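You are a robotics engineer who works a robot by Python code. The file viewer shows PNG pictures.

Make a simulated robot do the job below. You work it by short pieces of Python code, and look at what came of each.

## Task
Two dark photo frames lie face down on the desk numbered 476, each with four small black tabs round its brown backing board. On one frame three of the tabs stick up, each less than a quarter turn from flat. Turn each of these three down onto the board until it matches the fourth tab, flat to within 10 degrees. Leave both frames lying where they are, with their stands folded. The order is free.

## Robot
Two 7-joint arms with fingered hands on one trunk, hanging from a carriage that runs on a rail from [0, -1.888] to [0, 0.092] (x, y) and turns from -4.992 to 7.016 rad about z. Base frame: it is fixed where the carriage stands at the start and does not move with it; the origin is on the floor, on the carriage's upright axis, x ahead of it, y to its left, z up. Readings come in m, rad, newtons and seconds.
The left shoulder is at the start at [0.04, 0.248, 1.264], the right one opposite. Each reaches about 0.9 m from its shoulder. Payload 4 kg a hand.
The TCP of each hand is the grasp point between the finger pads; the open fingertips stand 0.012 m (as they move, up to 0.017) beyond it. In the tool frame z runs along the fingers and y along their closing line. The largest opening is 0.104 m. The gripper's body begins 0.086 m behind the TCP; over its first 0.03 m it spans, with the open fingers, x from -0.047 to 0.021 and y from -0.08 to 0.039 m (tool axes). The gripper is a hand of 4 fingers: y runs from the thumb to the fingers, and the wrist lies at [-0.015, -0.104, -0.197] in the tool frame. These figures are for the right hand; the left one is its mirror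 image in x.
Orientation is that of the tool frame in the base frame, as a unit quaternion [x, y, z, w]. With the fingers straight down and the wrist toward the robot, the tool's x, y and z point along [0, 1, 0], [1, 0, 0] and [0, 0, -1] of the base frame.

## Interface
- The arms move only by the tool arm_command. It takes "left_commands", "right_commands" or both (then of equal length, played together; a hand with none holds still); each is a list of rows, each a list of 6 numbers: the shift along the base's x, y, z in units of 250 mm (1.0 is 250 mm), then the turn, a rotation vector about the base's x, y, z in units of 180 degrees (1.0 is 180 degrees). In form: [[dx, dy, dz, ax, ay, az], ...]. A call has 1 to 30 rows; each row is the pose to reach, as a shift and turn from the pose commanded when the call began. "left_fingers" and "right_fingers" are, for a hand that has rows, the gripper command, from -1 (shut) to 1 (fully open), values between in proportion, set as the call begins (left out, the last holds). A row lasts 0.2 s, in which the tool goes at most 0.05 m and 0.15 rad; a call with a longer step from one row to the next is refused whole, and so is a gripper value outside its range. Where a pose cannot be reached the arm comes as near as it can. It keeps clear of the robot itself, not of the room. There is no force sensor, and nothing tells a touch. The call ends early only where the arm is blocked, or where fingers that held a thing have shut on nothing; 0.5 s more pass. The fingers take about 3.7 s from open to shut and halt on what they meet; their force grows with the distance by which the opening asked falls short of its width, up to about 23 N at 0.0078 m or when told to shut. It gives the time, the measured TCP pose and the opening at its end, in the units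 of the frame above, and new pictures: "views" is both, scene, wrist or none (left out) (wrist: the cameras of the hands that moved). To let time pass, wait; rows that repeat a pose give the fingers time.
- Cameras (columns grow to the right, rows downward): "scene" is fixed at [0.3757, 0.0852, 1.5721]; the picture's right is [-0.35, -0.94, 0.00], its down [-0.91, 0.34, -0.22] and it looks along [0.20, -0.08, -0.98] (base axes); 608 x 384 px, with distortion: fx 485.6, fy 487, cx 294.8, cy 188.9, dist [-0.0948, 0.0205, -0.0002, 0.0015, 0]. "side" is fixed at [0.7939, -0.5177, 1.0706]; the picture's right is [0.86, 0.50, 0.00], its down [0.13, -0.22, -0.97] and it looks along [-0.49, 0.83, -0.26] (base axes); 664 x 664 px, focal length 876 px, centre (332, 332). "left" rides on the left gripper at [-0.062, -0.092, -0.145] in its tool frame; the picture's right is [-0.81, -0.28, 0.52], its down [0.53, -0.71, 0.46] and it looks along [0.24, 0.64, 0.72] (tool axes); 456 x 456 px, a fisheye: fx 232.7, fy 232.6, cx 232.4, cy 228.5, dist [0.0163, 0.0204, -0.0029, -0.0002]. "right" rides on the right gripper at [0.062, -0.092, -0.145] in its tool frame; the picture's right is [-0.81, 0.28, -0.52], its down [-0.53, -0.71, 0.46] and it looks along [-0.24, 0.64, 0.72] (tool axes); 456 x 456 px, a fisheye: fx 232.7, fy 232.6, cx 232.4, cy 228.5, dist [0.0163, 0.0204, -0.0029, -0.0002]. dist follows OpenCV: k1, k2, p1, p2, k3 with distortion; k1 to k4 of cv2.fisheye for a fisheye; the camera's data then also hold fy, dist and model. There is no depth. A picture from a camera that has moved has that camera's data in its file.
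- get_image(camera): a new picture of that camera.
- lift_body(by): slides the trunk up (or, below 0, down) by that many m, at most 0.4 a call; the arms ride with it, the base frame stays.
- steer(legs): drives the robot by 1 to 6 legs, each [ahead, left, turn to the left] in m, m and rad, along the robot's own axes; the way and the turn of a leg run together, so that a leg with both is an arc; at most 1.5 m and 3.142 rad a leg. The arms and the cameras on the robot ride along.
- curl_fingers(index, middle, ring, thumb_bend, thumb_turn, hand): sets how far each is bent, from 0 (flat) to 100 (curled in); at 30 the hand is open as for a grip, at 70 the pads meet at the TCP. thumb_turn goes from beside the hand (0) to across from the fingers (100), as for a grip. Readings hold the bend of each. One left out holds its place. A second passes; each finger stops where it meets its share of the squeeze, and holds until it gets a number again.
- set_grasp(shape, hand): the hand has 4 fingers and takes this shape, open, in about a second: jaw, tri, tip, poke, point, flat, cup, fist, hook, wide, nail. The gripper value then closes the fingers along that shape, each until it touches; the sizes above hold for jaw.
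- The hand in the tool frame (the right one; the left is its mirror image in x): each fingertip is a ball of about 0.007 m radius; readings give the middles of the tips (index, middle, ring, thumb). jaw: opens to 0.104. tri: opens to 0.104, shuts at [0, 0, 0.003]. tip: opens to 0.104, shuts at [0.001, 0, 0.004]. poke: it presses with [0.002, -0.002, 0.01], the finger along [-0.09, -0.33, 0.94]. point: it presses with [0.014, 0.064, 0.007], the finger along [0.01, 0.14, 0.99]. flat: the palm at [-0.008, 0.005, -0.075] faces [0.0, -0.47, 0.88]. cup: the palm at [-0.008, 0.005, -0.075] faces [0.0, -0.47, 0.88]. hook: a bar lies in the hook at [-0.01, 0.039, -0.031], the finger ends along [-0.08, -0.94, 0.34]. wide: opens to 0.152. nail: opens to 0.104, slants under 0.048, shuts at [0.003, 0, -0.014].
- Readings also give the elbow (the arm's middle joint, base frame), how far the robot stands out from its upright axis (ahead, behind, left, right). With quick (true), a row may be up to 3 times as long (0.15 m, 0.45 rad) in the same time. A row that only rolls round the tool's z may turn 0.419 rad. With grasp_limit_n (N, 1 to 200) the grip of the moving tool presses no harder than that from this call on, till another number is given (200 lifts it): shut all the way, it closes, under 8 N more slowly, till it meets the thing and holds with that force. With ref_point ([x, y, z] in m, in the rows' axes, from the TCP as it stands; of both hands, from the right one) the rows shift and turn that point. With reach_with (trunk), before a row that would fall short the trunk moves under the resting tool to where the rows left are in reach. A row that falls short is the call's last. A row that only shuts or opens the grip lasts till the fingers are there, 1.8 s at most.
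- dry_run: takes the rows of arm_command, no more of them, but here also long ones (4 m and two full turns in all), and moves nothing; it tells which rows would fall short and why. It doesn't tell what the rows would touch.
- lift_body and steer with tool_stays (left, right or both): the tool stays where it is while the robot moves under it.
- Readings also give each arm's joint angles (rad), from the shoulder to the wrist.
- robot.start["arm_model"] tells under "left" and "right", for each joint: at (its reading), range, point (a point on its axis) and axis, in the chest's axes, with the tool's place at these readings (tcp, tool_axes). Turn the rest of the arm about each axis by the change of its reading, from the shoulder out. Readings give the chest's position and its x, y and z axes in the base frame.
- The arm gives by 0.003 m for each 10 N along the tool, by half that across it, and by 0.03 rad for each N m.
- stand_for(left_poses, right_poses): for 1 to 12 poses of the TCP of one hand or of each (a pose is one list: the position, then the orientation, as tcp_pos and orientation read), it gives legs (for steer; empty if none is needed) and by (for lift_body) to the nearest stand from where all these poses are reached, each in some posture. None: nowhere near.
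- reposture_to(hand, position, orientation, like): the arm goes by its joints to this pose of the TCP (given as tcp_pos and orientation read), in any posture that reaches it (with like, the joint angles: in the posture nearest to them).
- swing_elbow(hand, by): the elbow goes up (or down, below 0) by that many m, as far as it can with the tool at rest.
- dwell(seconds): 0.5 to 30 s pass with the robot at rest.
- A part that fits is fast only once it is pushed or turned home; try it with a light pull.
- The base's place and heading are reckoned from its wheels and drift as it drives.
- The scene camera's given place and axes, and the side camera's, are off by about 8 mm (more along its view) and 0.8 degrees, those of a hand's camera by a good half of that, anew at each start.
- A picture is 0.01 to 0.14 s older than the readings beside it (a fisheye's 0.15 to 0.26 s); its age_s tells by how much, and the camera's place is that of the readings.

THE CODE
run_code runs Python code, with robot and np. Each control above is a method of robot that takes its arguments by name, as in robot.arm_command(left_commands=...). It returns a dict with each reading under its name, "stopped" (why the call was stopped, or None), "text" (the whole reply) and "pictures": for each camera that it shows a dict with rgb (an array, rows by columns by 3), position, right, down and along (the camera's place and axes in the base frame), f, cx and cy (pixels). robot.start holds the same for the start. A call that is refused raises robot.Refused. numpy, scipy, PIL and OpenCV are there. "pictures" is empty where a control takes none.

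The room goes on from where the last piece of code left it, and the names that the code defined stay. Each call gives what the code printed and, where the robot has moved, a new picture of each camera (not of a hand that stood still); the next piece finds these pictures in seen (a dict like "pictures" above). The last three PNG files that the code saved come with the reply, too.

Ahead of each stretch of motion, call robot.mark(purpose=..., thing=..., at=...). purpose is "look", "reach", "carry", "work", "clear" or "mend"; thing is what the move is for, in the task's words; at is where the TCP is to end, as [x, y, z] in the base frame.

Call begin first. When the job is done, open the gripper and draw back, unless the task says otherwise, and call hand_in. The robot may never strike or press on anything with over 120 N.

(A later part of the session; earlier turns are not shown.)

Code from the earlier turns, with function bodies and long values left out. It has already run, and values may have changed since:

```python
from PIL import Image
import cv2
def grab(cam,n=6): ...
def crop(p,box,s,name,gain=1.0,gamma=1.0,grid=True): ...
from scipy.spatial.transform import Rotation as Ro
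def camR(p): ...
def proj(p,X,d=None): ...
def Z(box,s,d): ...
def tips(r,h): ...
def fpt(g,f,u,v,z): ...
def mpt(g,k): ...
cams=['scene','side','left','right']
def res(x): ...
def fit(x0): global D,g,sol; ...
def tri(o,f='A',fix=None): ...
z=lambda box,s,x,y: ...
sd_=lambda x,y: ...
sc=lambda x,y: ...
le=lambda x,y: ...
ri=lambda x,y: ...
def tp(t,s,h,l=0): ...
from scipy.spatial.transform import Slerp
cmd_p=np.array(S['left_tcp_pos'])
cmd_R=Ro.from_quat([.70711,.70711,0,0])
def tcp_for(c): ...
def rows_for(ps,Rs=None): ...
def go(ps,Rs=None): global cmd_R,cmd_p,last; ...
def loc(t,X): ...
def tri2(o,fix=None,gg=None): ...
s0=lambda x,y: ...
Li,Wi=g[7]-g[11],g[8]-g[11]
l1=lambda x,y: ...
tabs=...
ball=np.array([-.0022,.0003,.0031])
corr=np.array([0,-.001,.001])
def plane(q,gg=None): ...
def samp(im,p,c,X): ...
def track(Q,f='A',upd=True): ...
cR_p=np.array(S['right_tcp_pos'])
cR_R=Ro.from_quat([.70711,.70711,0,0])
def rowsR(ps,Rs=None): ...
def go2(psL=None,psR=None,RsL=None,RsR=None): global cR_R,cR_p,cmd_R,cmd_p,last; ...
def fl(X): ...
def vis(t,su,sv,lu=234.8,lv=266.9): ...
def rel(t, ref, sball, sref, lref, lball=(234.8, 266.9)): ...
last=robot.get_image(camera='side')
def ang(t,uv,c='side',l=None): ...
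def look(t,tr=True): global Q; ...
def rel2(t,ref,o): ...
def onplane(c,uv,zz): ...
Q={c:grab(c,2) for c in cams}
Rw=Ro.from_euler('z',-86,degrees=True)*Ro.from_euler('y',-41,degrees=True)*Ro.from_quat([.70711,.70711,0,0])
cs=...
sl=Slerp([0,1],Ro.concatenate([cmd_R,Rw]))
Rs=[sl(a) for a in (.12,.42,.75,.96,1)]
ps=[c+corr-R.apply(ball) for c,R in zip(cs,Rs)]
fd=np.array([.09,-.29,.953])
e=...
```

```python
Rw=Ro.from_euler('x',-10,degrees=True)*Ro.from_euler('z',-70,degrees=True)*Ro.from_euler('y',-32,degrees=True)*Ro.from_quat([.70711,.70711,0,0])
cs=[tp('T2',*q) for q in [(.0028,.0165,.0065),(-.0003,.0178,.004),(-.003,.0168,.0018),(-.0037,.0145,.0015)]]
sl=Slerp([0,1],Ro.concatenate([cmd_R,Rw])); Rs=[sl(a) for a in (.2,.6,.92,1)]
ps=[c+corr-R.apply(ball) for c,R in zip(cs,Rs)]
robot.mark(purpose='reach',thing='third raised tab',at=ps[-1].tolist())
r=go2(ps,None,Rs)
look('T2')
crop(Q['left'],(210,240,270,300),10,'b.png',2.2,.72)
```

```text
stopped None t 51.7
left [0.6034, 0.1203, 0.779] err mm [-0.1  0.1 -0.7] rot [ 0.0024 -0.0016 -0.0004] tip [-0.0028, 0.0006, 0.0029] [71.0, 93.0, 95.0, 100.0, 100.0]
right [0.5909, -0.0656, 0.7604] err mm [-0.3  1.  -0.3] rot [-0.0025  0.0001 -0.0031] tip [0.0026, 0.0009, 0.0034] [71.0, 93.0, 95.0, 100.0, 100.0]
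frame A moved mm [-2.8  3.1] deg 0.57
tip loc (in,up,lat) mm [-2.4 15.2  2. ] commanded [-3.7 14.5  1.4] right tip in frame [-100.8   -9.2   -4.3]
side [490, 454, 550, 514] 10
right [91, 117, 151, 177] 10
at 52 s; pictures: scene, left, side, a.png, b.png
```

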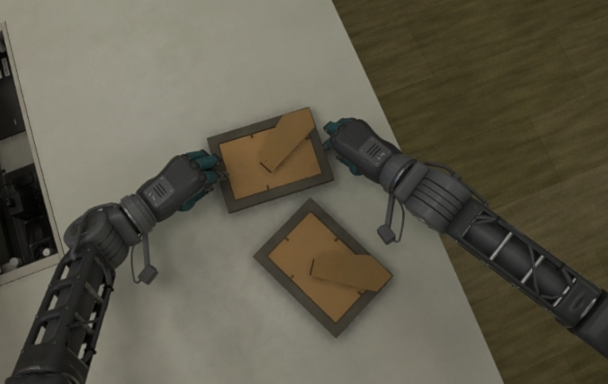

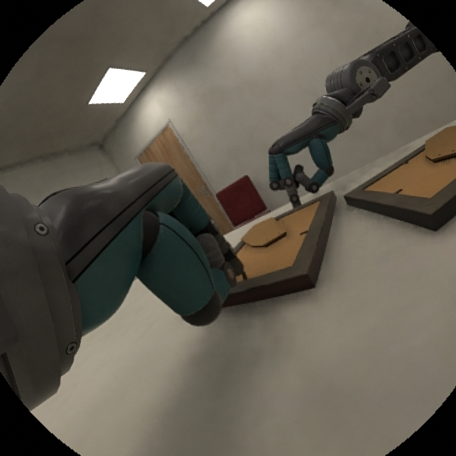

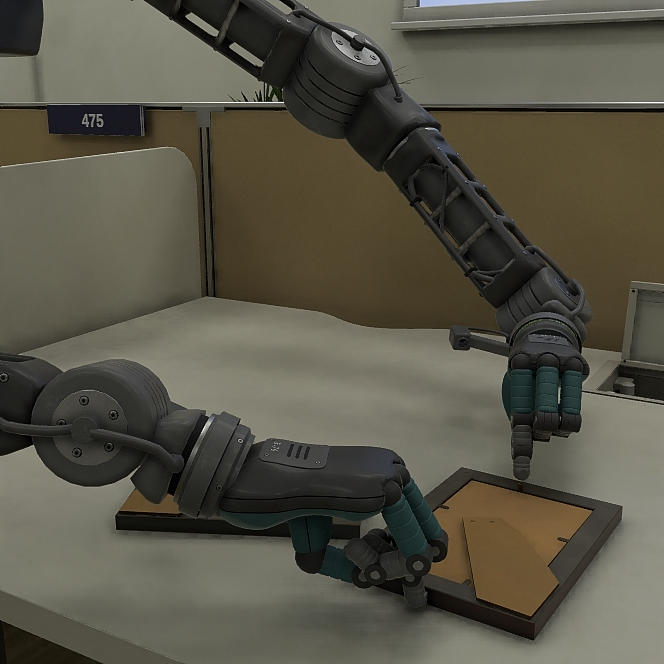

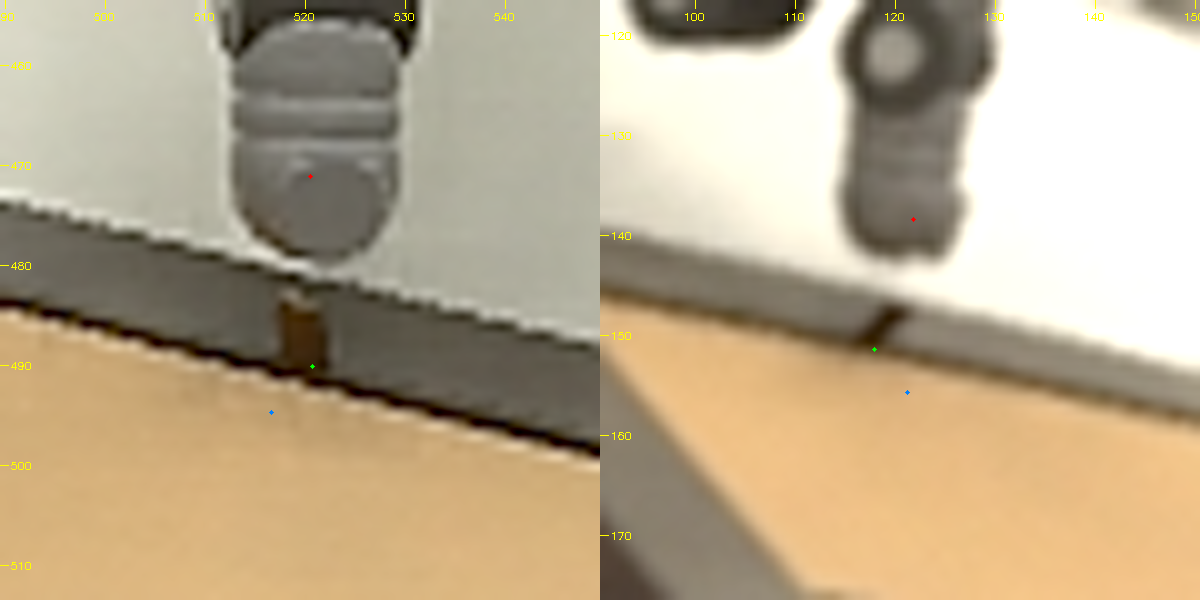

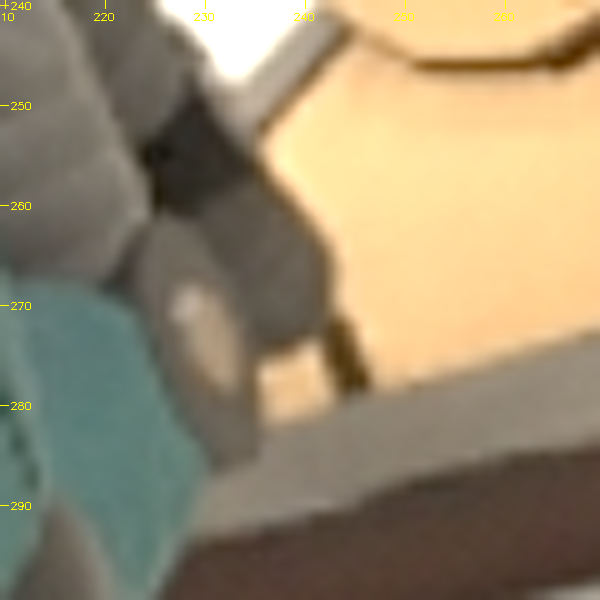

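```python
rel2('T2',(0,0,0),{'side':((298,294),(308,372)),'right':((298,307),(268,345)),'left':((332,315),(358,392))})
rel2('T2',(.0023,.007,0),{'side':((316,176),(298,294)),'right':((298,203),(298,307)),'left':((254,272),(332,315))})
```

```text
ball [1.6 6.7 0.7] [-0.2  0.7 -0.1 -0.7 -0.2 -0.1] commanded [-3.7 14.5  1.4]
ball [-4.  15.3  1.3] [ 0.2 -0.8 -0.1  1.1  0.1 -0. ] commanded [-3.7 14.5  1.4]
at 52 s; pictures: none, as the robot has not moved
```

```python
ps=[tcp_for(tp('T2',a,b,l)) for a,b,l in [(-.0028,.0125,.001),(-.0024,.0107,.001),(-.0014,.0092,.001),(0,.0079,.001),(.0014,.0068,.001)]]
robot.mark(purpose='work',thing='third raised tab',at=ps[-1].tolist())
r=go2(ps)
look('T2')
crop(Q['left'],(210,240,270,300),10,'b.png',2.2,.72)
```

```text
stopped None t 53.0
left [0.6049, 0.1185, 0.7735] err mm [1.2 3.4 1.5] rot [ 0.0048 -0.0035  0.0048] tip [-0.0023, -0.0004, 0.0033] [71.0, 93.0, 95.0, 100.0, 100.0]
right [0.5928, -0.0665, 0.7606] err mm [ 1.6  0.1 -0.1] rot [-0.0025  0.0001 -0.0031] tip [0.0026, 0.0009, 0.0034] [71.0, 93.0, 95.0, 100.0, 100.0]
frame A moved mm [-2.7  1.4] deg 0.54
tip loc (in,up,lat) mm [-3.   8.7  0.4] commanded [-0.2  6.8  1.3] right tip in frame [-100.    -7.4   -4.1]
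side [489, 454, 549, 514] 10
right [91, 118, 151, 178] 10
at 54 s; pictures: scene, left, side, a.png, b.png
```

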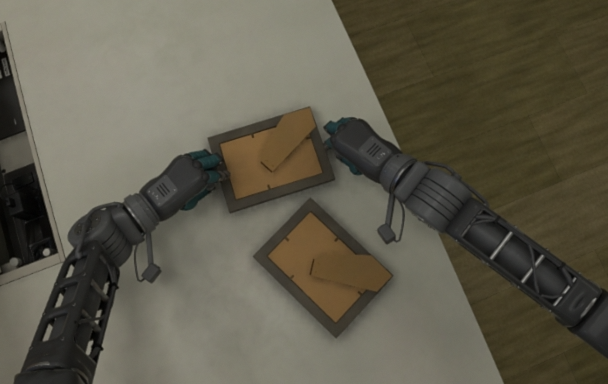

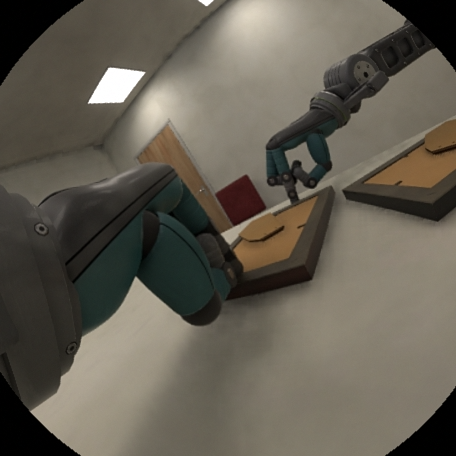

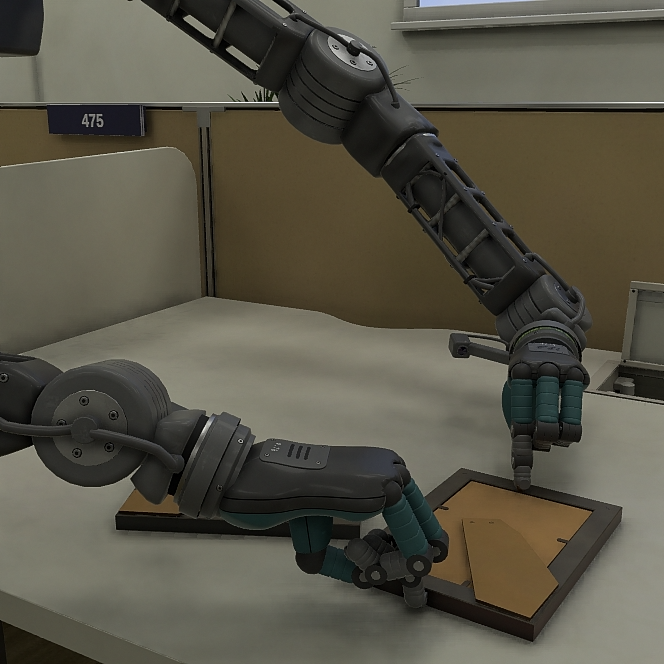

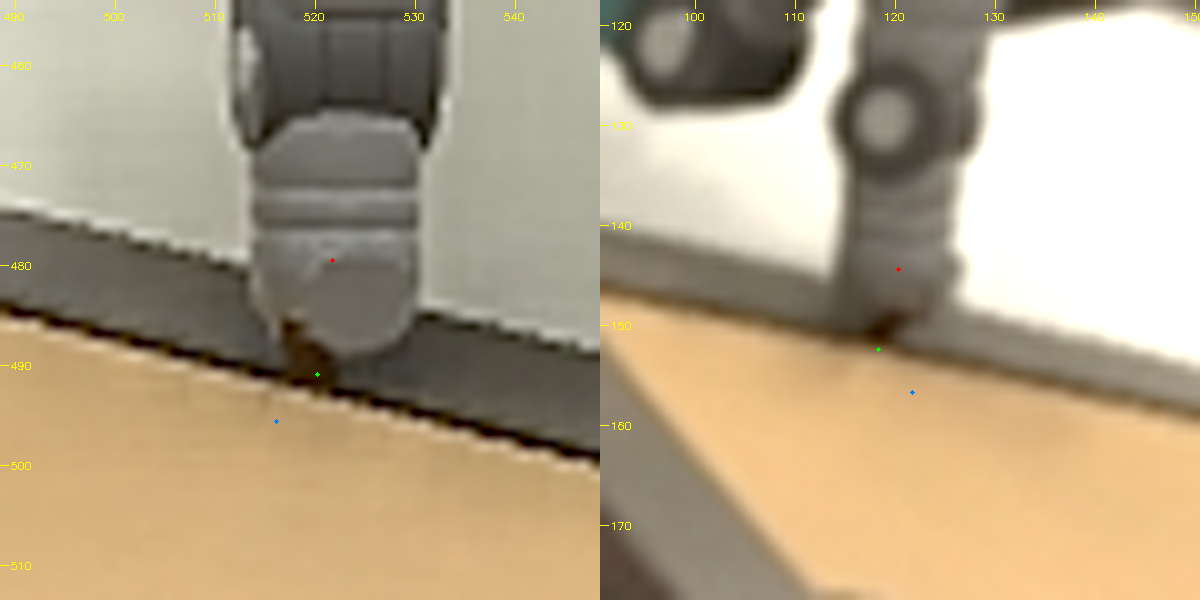

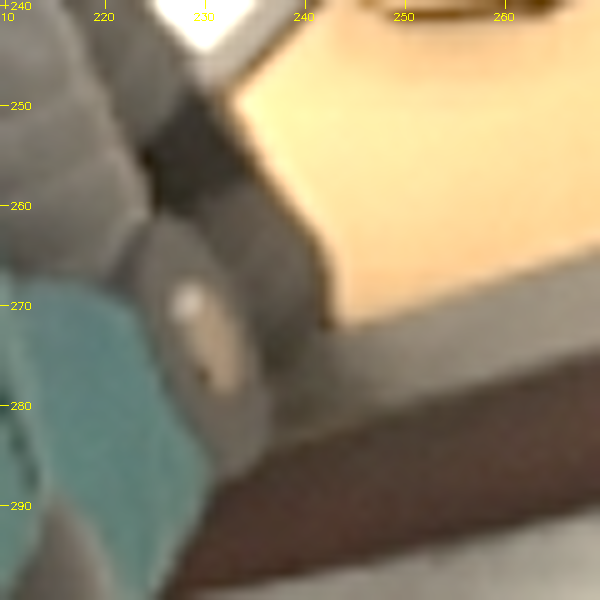

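```python
ps=[tcp_for(tp('T2',a,b,l)) for a,b,l in [(.0018,.0067,.0018),(.0036,.0061,.002),(.005,.005,.002)]]
robot.mark(purpose='work',thing='third raised tab',at=ps[-1].tolist())
r=go2(ps)
look('T2')
```

```text
stopped None t 55.1
left [0.6041, 0.1137, 0.7707] err mm [1.5 3.7 0.5] rot [ 0.0067 -0.0031  0.0048] tip [-0.0018, 0.0008, 0.0031] [71.0, 93.0, 95.0, 100.0, 100.0]
right [0.5928, -0.0669, 0.7607] err mm [ 1.6 -0.3 -0. ] rot [-0.0022  0.0005 -0.0047] tip [0.0022, -0.0016, 0.0015] [72.0, 93.0, 95.0, 100.0, 100.0]
frame A moved mm [-3.3  0.4] deg 0.09
tip loc (in,up,lat) mm [1.4 6.8 0.1] commanded [4. 5. 2.] right tip in frame [-101.2   -8.5   -3.6]
side [489, 455, 549, 515] 10
right [92, 119, 152, 179] 10
at 56 s; pictures: scene, left, side, a.png
```

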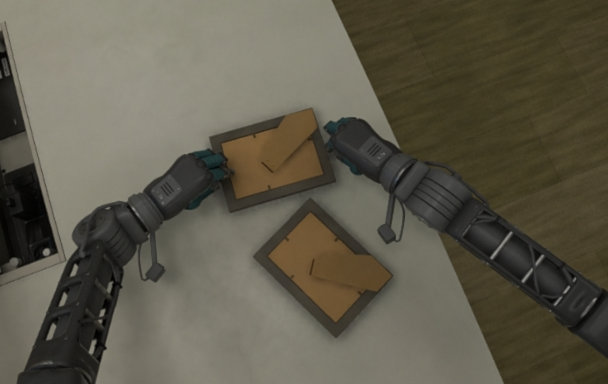

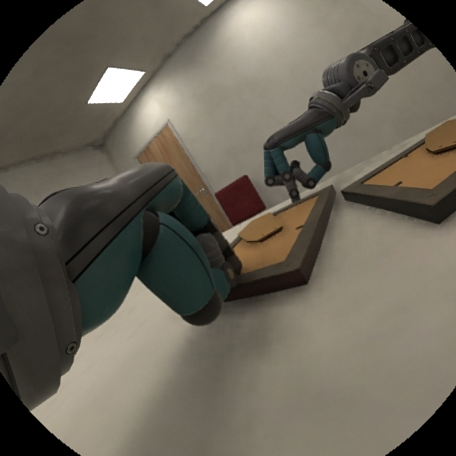

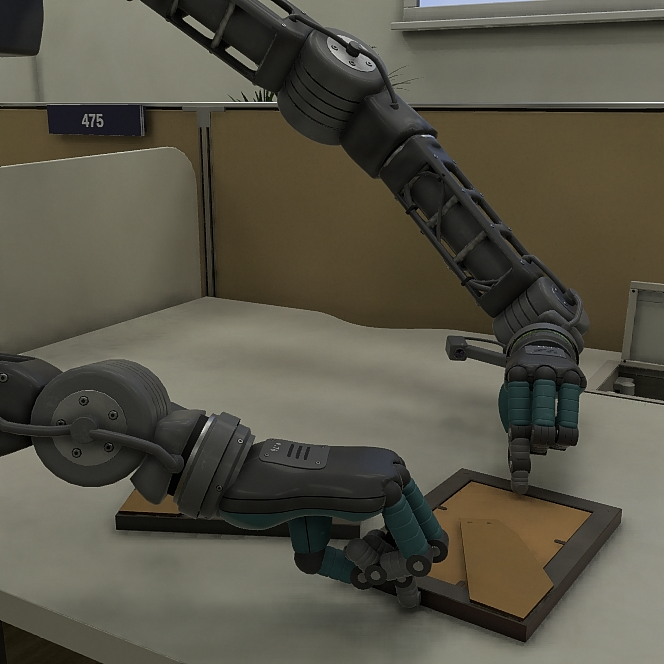

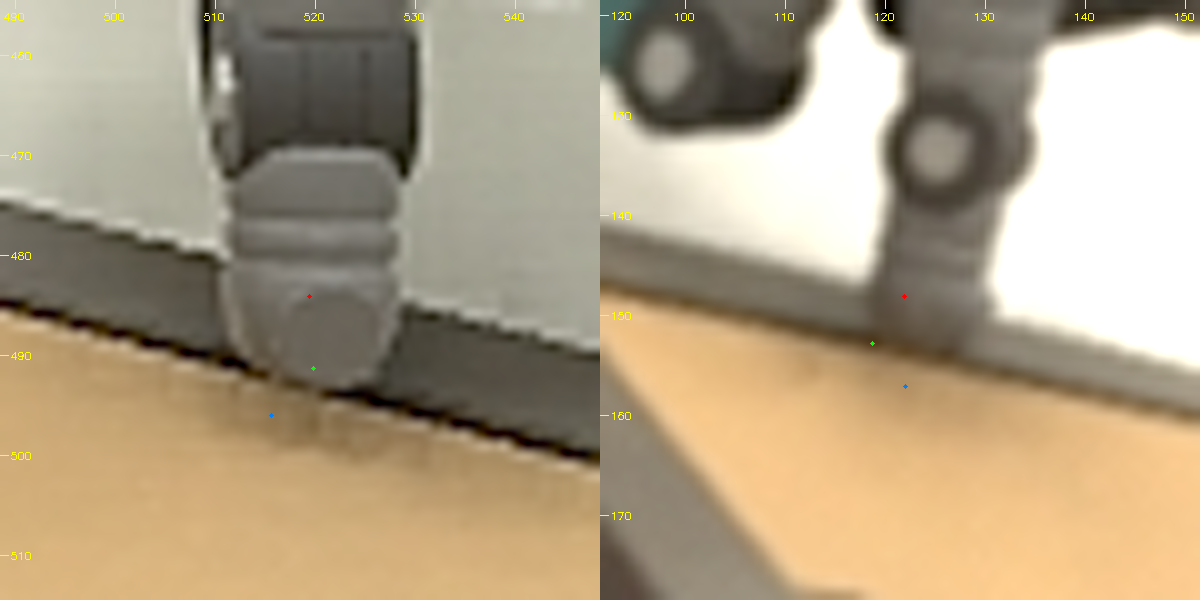

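```python
Q={c:grab(c,2) for c in cams}; track(Q)
ps=[tcp_for(tp('T2',a,b,l)) for a,b,l in [(.0048,.0038,.0028),(.0056,.0024,.0032),(.0056,.0012,.0032)]]
robot.mark(purpose='work',thing='third raised tab',at=ps[-1].tolist())
r=go2(ps)
look('T2')
```

```text
frame A moved mm [-2.6  2.1] deg 1.31
stopped None t 60.0
left [0.6023, 0.1113, 0.7682] err mm [1.8 1.3 1.8] rot [-0.0017 -0.0034  0.0024] tip [-0.0018, 0.0008, 0.0031] [70.0, 93.0, 95.0, 100.0, 100.0]
right [0.5931, -0.0662, 0.7606] err mm [ 1.9  0.4 -0.1] rot [-0.0025  0.0001 -0.0031] tip [0.0016, 0.0008, 0.0032] [70.0, 93.0, 95.0, 100.0, 100.0]
frame A moved mm [-2.6  2.1] deg 1.31
tip loc (in,up,lat) mm [5.4 4.3 0.9] commanded [5.6 1.2 3.2] right tip in frame [-101.2   -8.2   -4. ]
side [488, 454, 548, 514] 10
right [90, 118, 150, 178] 10
at 60 s; pictures: scene, side, a.png
```

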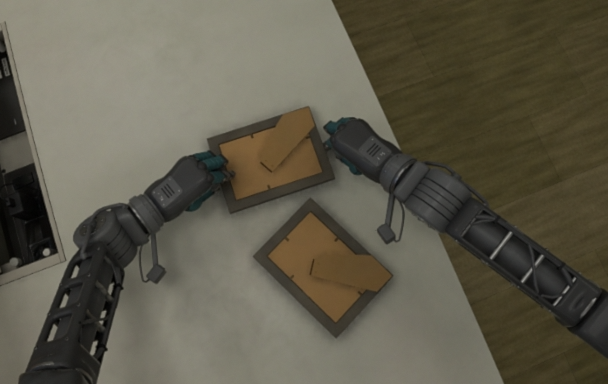

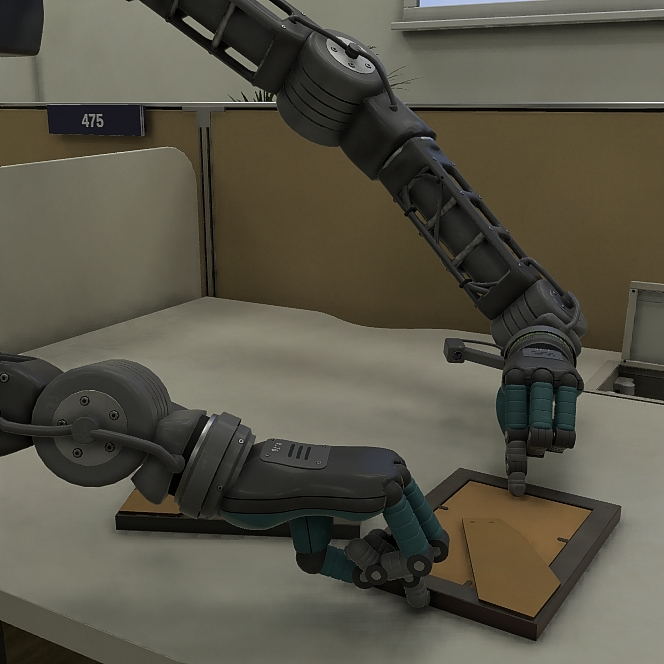

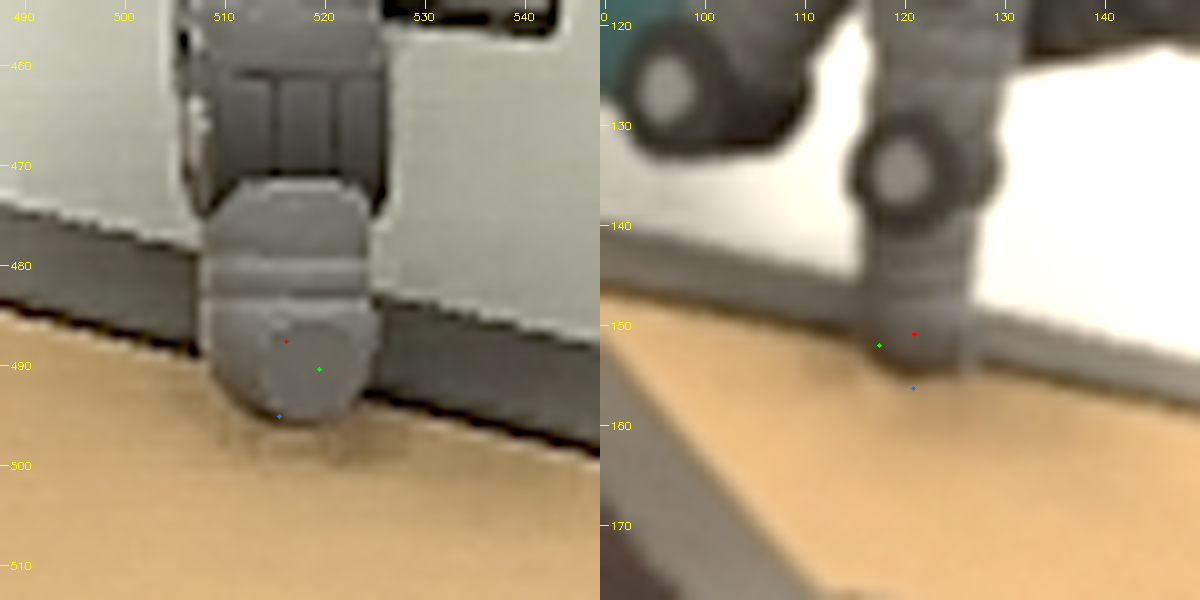

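```python
psL=[cmd_p+np.array(d) for d in [(0,0,.007),(0,.002,.02),(0,.006,.038),(0,.01,.05)]]
psR=[cR_p+np.array(d) for d in [(0,-.005,.001),(0,-.012,.012),(0,-.016,.035),(0,-.018,.055)]]
robot.mark(purpose='clear',thing='photo frame',at=psL[-1].tolist())
r=go2(psL,psR)
Q={c:grab(c,6) for c in cams}; track(Q); track(Q,'B')
tabs['T4']=(np.array([-Li,.0138]),np.array([1.,0]))
def sheet(name,cs=('side','left','right')):
    rows=[]
    for c in cs:
        out=[]
        for t in tabs:
            u,v=proj(Q[c],tp(t,0.004,0),D[c])[0].astype(int); box=(u-12,v-12,u+12,v+12)
            if min(box)<0 or max(box)>Q[c]['rgb'].shape[1]: out.append(np.zeros((312,312,3),np.uint8)); continue
            a=crop(Q[c],box,13,None,1.9,.72,False)
            for th,col in ((0,(0,128,255)),(10,(255,0,0))):
                q=(proj(Q[c],tp(t,.0083*np.cos(np.radians(th)),-.0007+.0083*np.sin(np.radians(th))),D[c])[0]-box[:2]+.5)*13; cv2.circle(a,tuple(int(k) for k in q),2,col,-1)
            q=(proj(Q[c],tp(t,0,-.0007),D[c])[0]-box[:2]+.5)*13; cv2.circle(a,tuple(int(k) for k in q),2,(0,255,0),-1)
            cv2.putText(a,f'{c} {t} {box[0]},{box[1]}',(4,14),0,.45,(255,255,0),1); out.append(a)
        rows.append(np.hstack(out))
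    Image.fromarray(np.vstack(rows)).save(name)
sheet('a.png'); crop(Q['side'],(335,450,640,655),4,'b.png',1.6,.8)
```

```text
stopped None t 61.5
left [0.6006, 0.1224, 0.8149] err mm [ 0.1  2.4 -1.5] rot [ 0.0063 -0.0013  0.0041] tip [-0.0023, 0.0005, 0.0034] [71.0, 93.0, 95.0, 100.0, 100.0]
right [0.5905, -0.0835, 0.8153] err mm [-0.7  1.1 -0.4] rot [-0.0025  0.0001 -0.0031] tip [0.0016, 0.0008, 0.0032] [71.0, 93.0, 95.0, 100.0, 100.0]
frame A moved mm [-2.6  1.7] deg 1.33
frame B moved mm [ 0.2 -0. ] deg 0.07
at 62 s; pictures: scene, right, left, side, a.png, b.png
```

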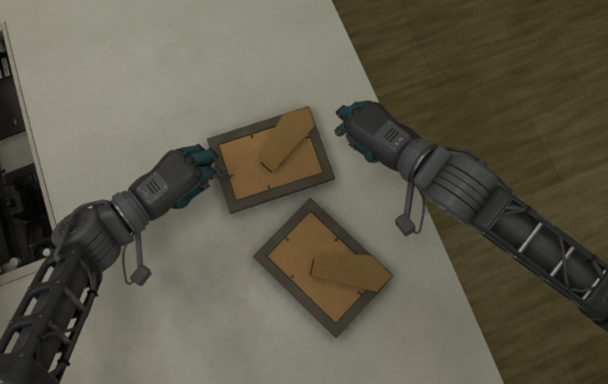

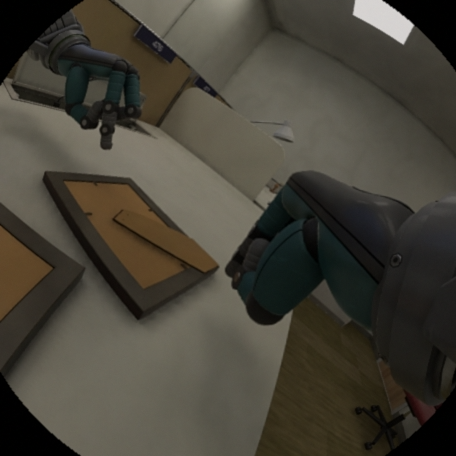

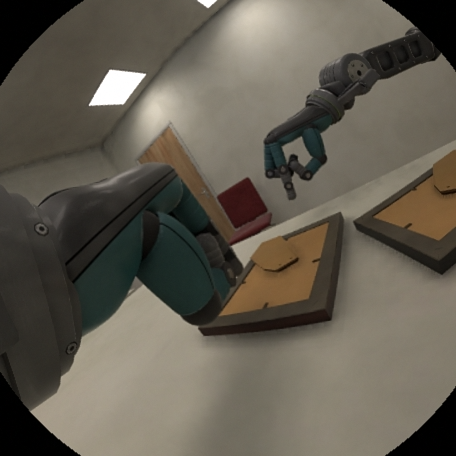

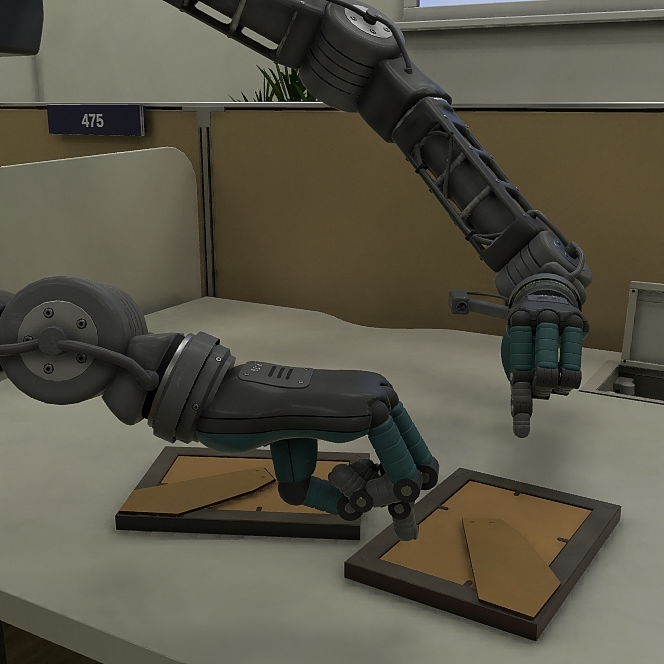

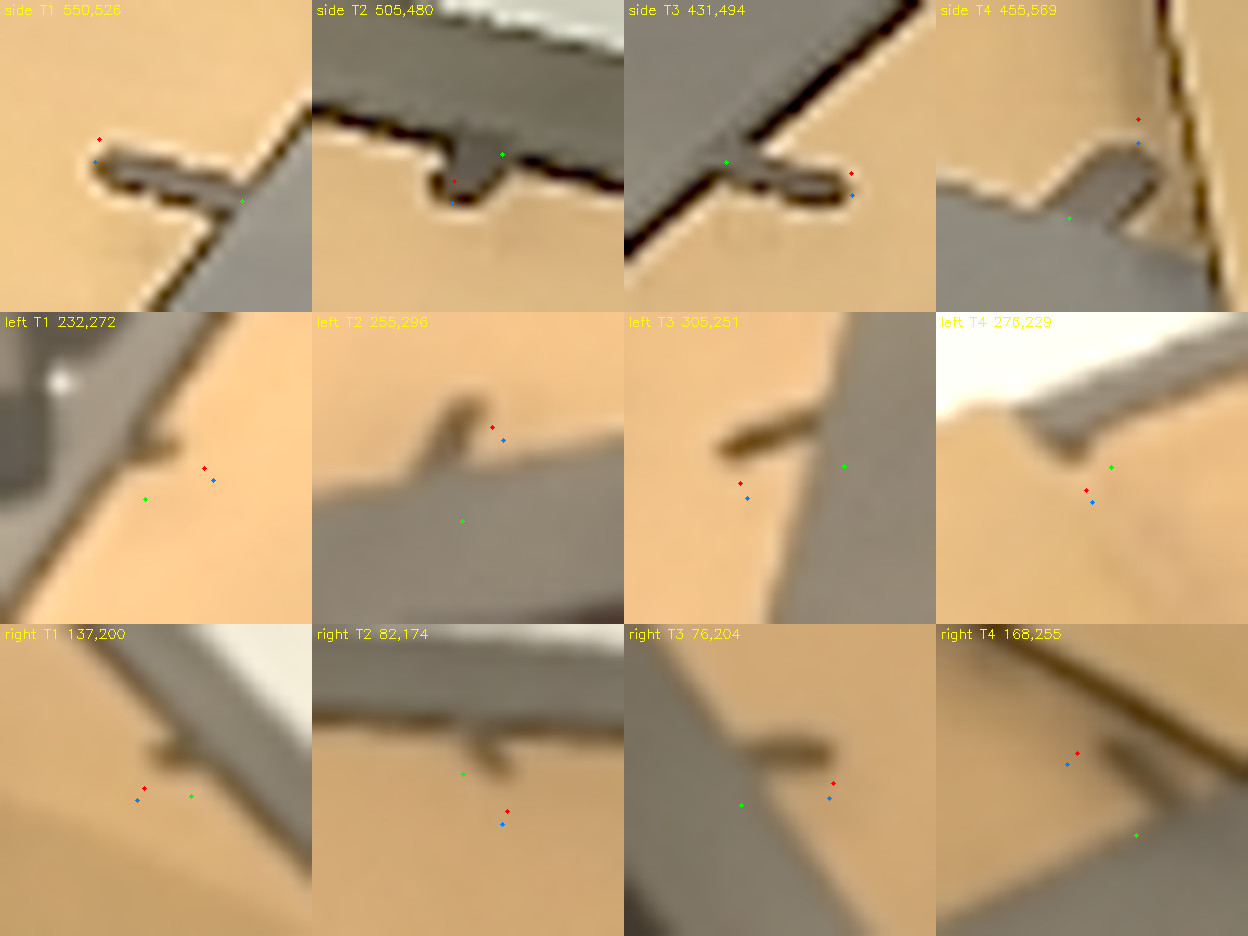

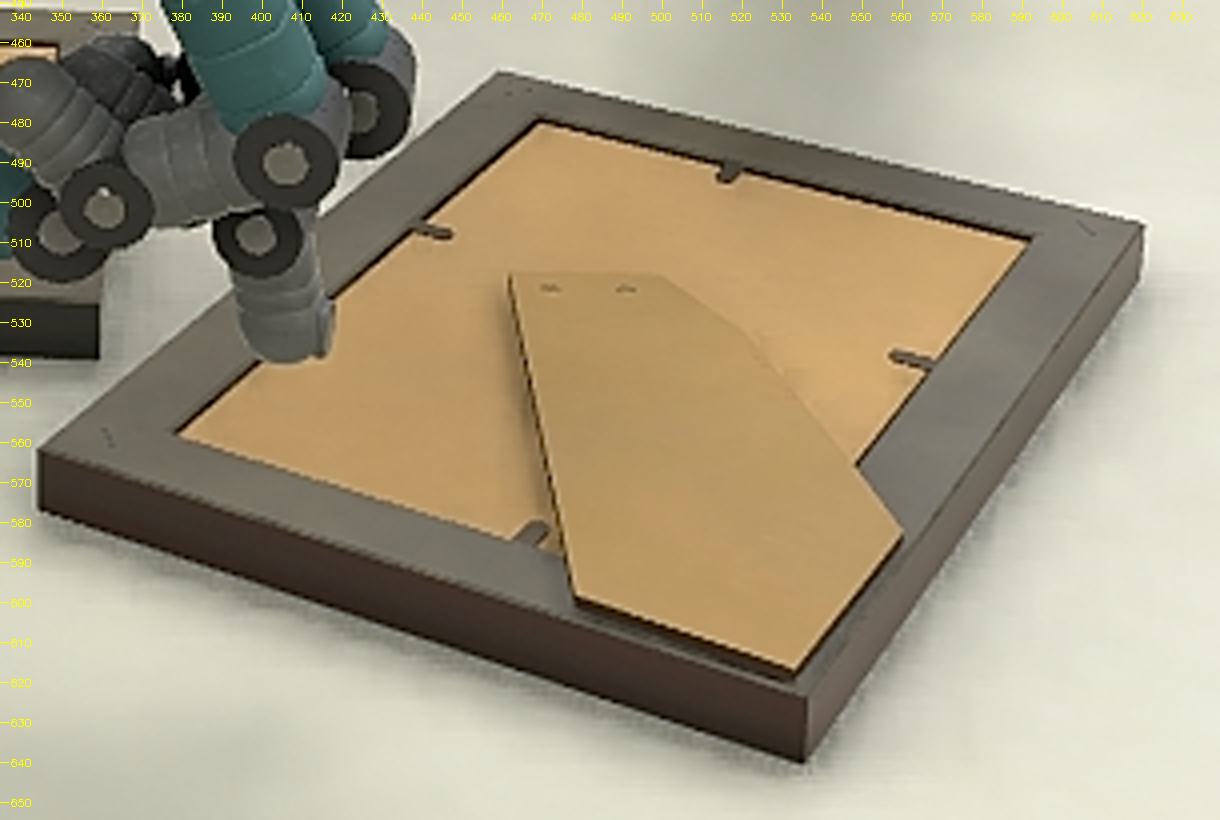

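```python
n=7; s=np.linspace(0,1,n+1)[1:]; s=s*s*(3-2*s)
base=Ro.from_quat([.70711,.70711,0,0])
eL=np.array([.52,.21,.94]); eR=np.array([.50,-.17,.94])
RL=Ro.from_euler('z',-40,degrees=True)*Ro.from_euler('y',-25,degrees=True)*base; RR=Ro.from_euler('z',15,degrees=True)*Ro.from_euler('y',-22,degrees=True)*base
sL=Slerp([0,1],Ro.concatenate([cmd_R,RL])); sR=Slerp([0,1],Ro.concatenate([cR_R,RR]))
robot.mark(purpose='clear',thing='photo frame',at=eL.tolist())
r=go2([cmd_p+(eL-cmd_p)*a for a in s],[cR_p+(eR-cR_p)*a for a in s],[sL(a) for a in s],[sR(a) for a in s])
robot.set_grasp(shape='jaw',hand='left'); r=robot.set_grasp(shape='jaw',hand='right'); print(r['left_width'],r['right_width'])
Q={c:grab(c,6) for c in cams}; track(Q); track(Q,'B')
sheet('a.png',('side','scene')); crop(Q['side'],(105,430,640,655),2,'b.png',1.6,.8)
for t,uv in dict(T1=z((550,526),13,95,163),T2=z((505,480),13,137,200),T3=z((431,494),13,226,193)).items(): print(t,end=' '); ang(t,uv)
```

```text
stopped None t 63.5
left [0.5195, 0.2101, 0.9375] err mm [-0.5  0.1 -2.5] rot [0.0017 0.002  0.0006] tip [-0.0023, 0.0005, 0.0034] [71.0, 93.0, 95.0, 100.0, 100.0]
right [0.5013, -0.1686, 0.9402] err mm [1.3 1.4 0.2] rot [ 0.0003 -0.0021 -0.0017] tip [0.0016, 0.0008, 0.0032] [71.0, 93.0, 95.0, 100.0, 100.0]
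0.103 0.0933
frame A moved mm [-2.6  1.3] deg 1.41
frame B moved mm [ 0.2 -0. ] deg 0.06
T1 angle 1.0 len 0.0082
T2 angle 2.6 len 0.0083
T3 angle 2.7 len 0.0084
at 67 s; pictures: scene, right, left, side, a.png, b.png
```

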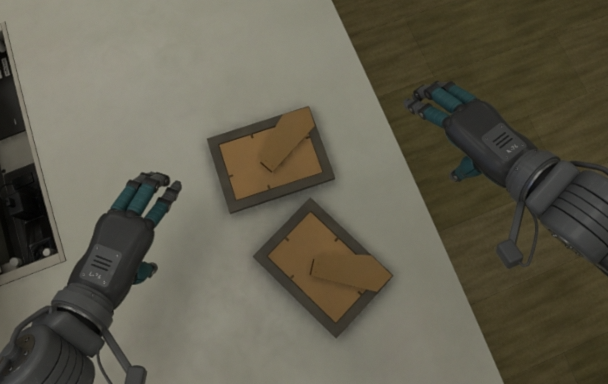

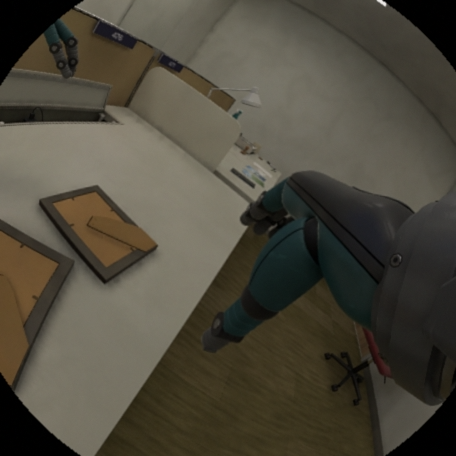

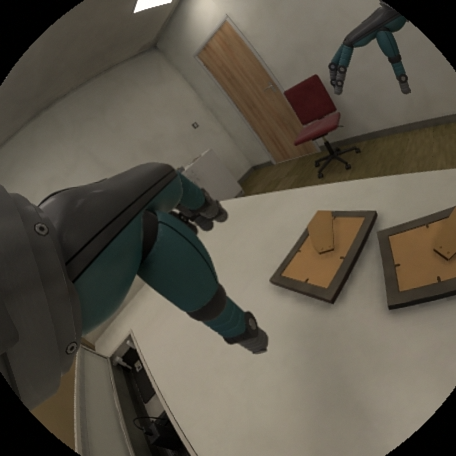

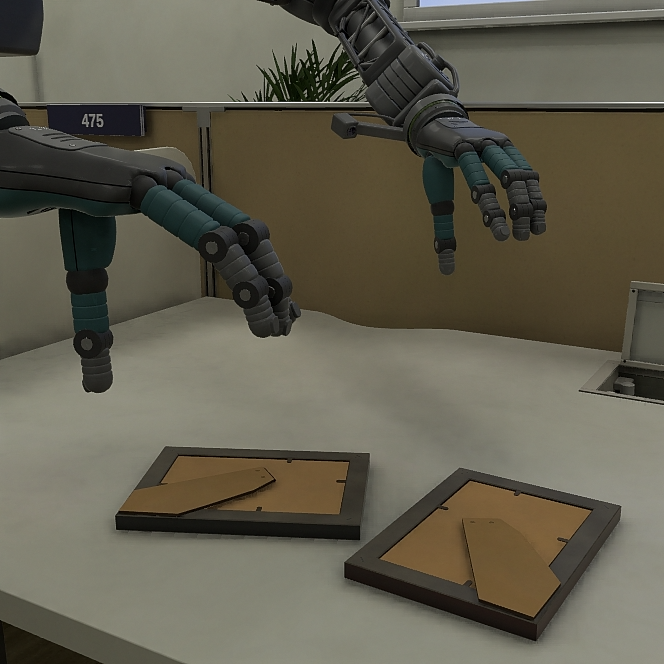

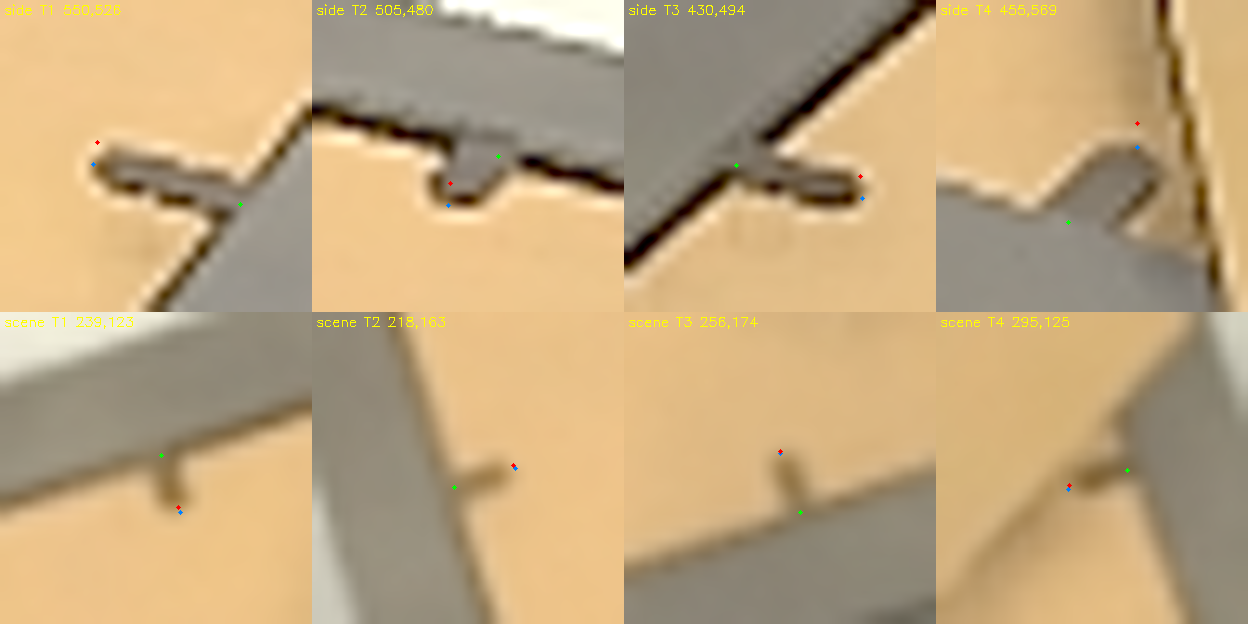

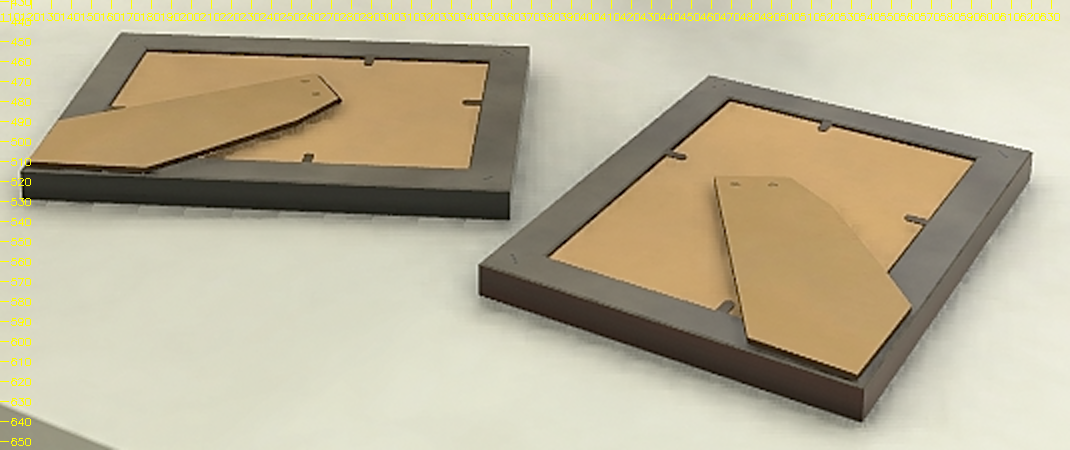

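Request:
hand_in()

```text
Handed in.
```

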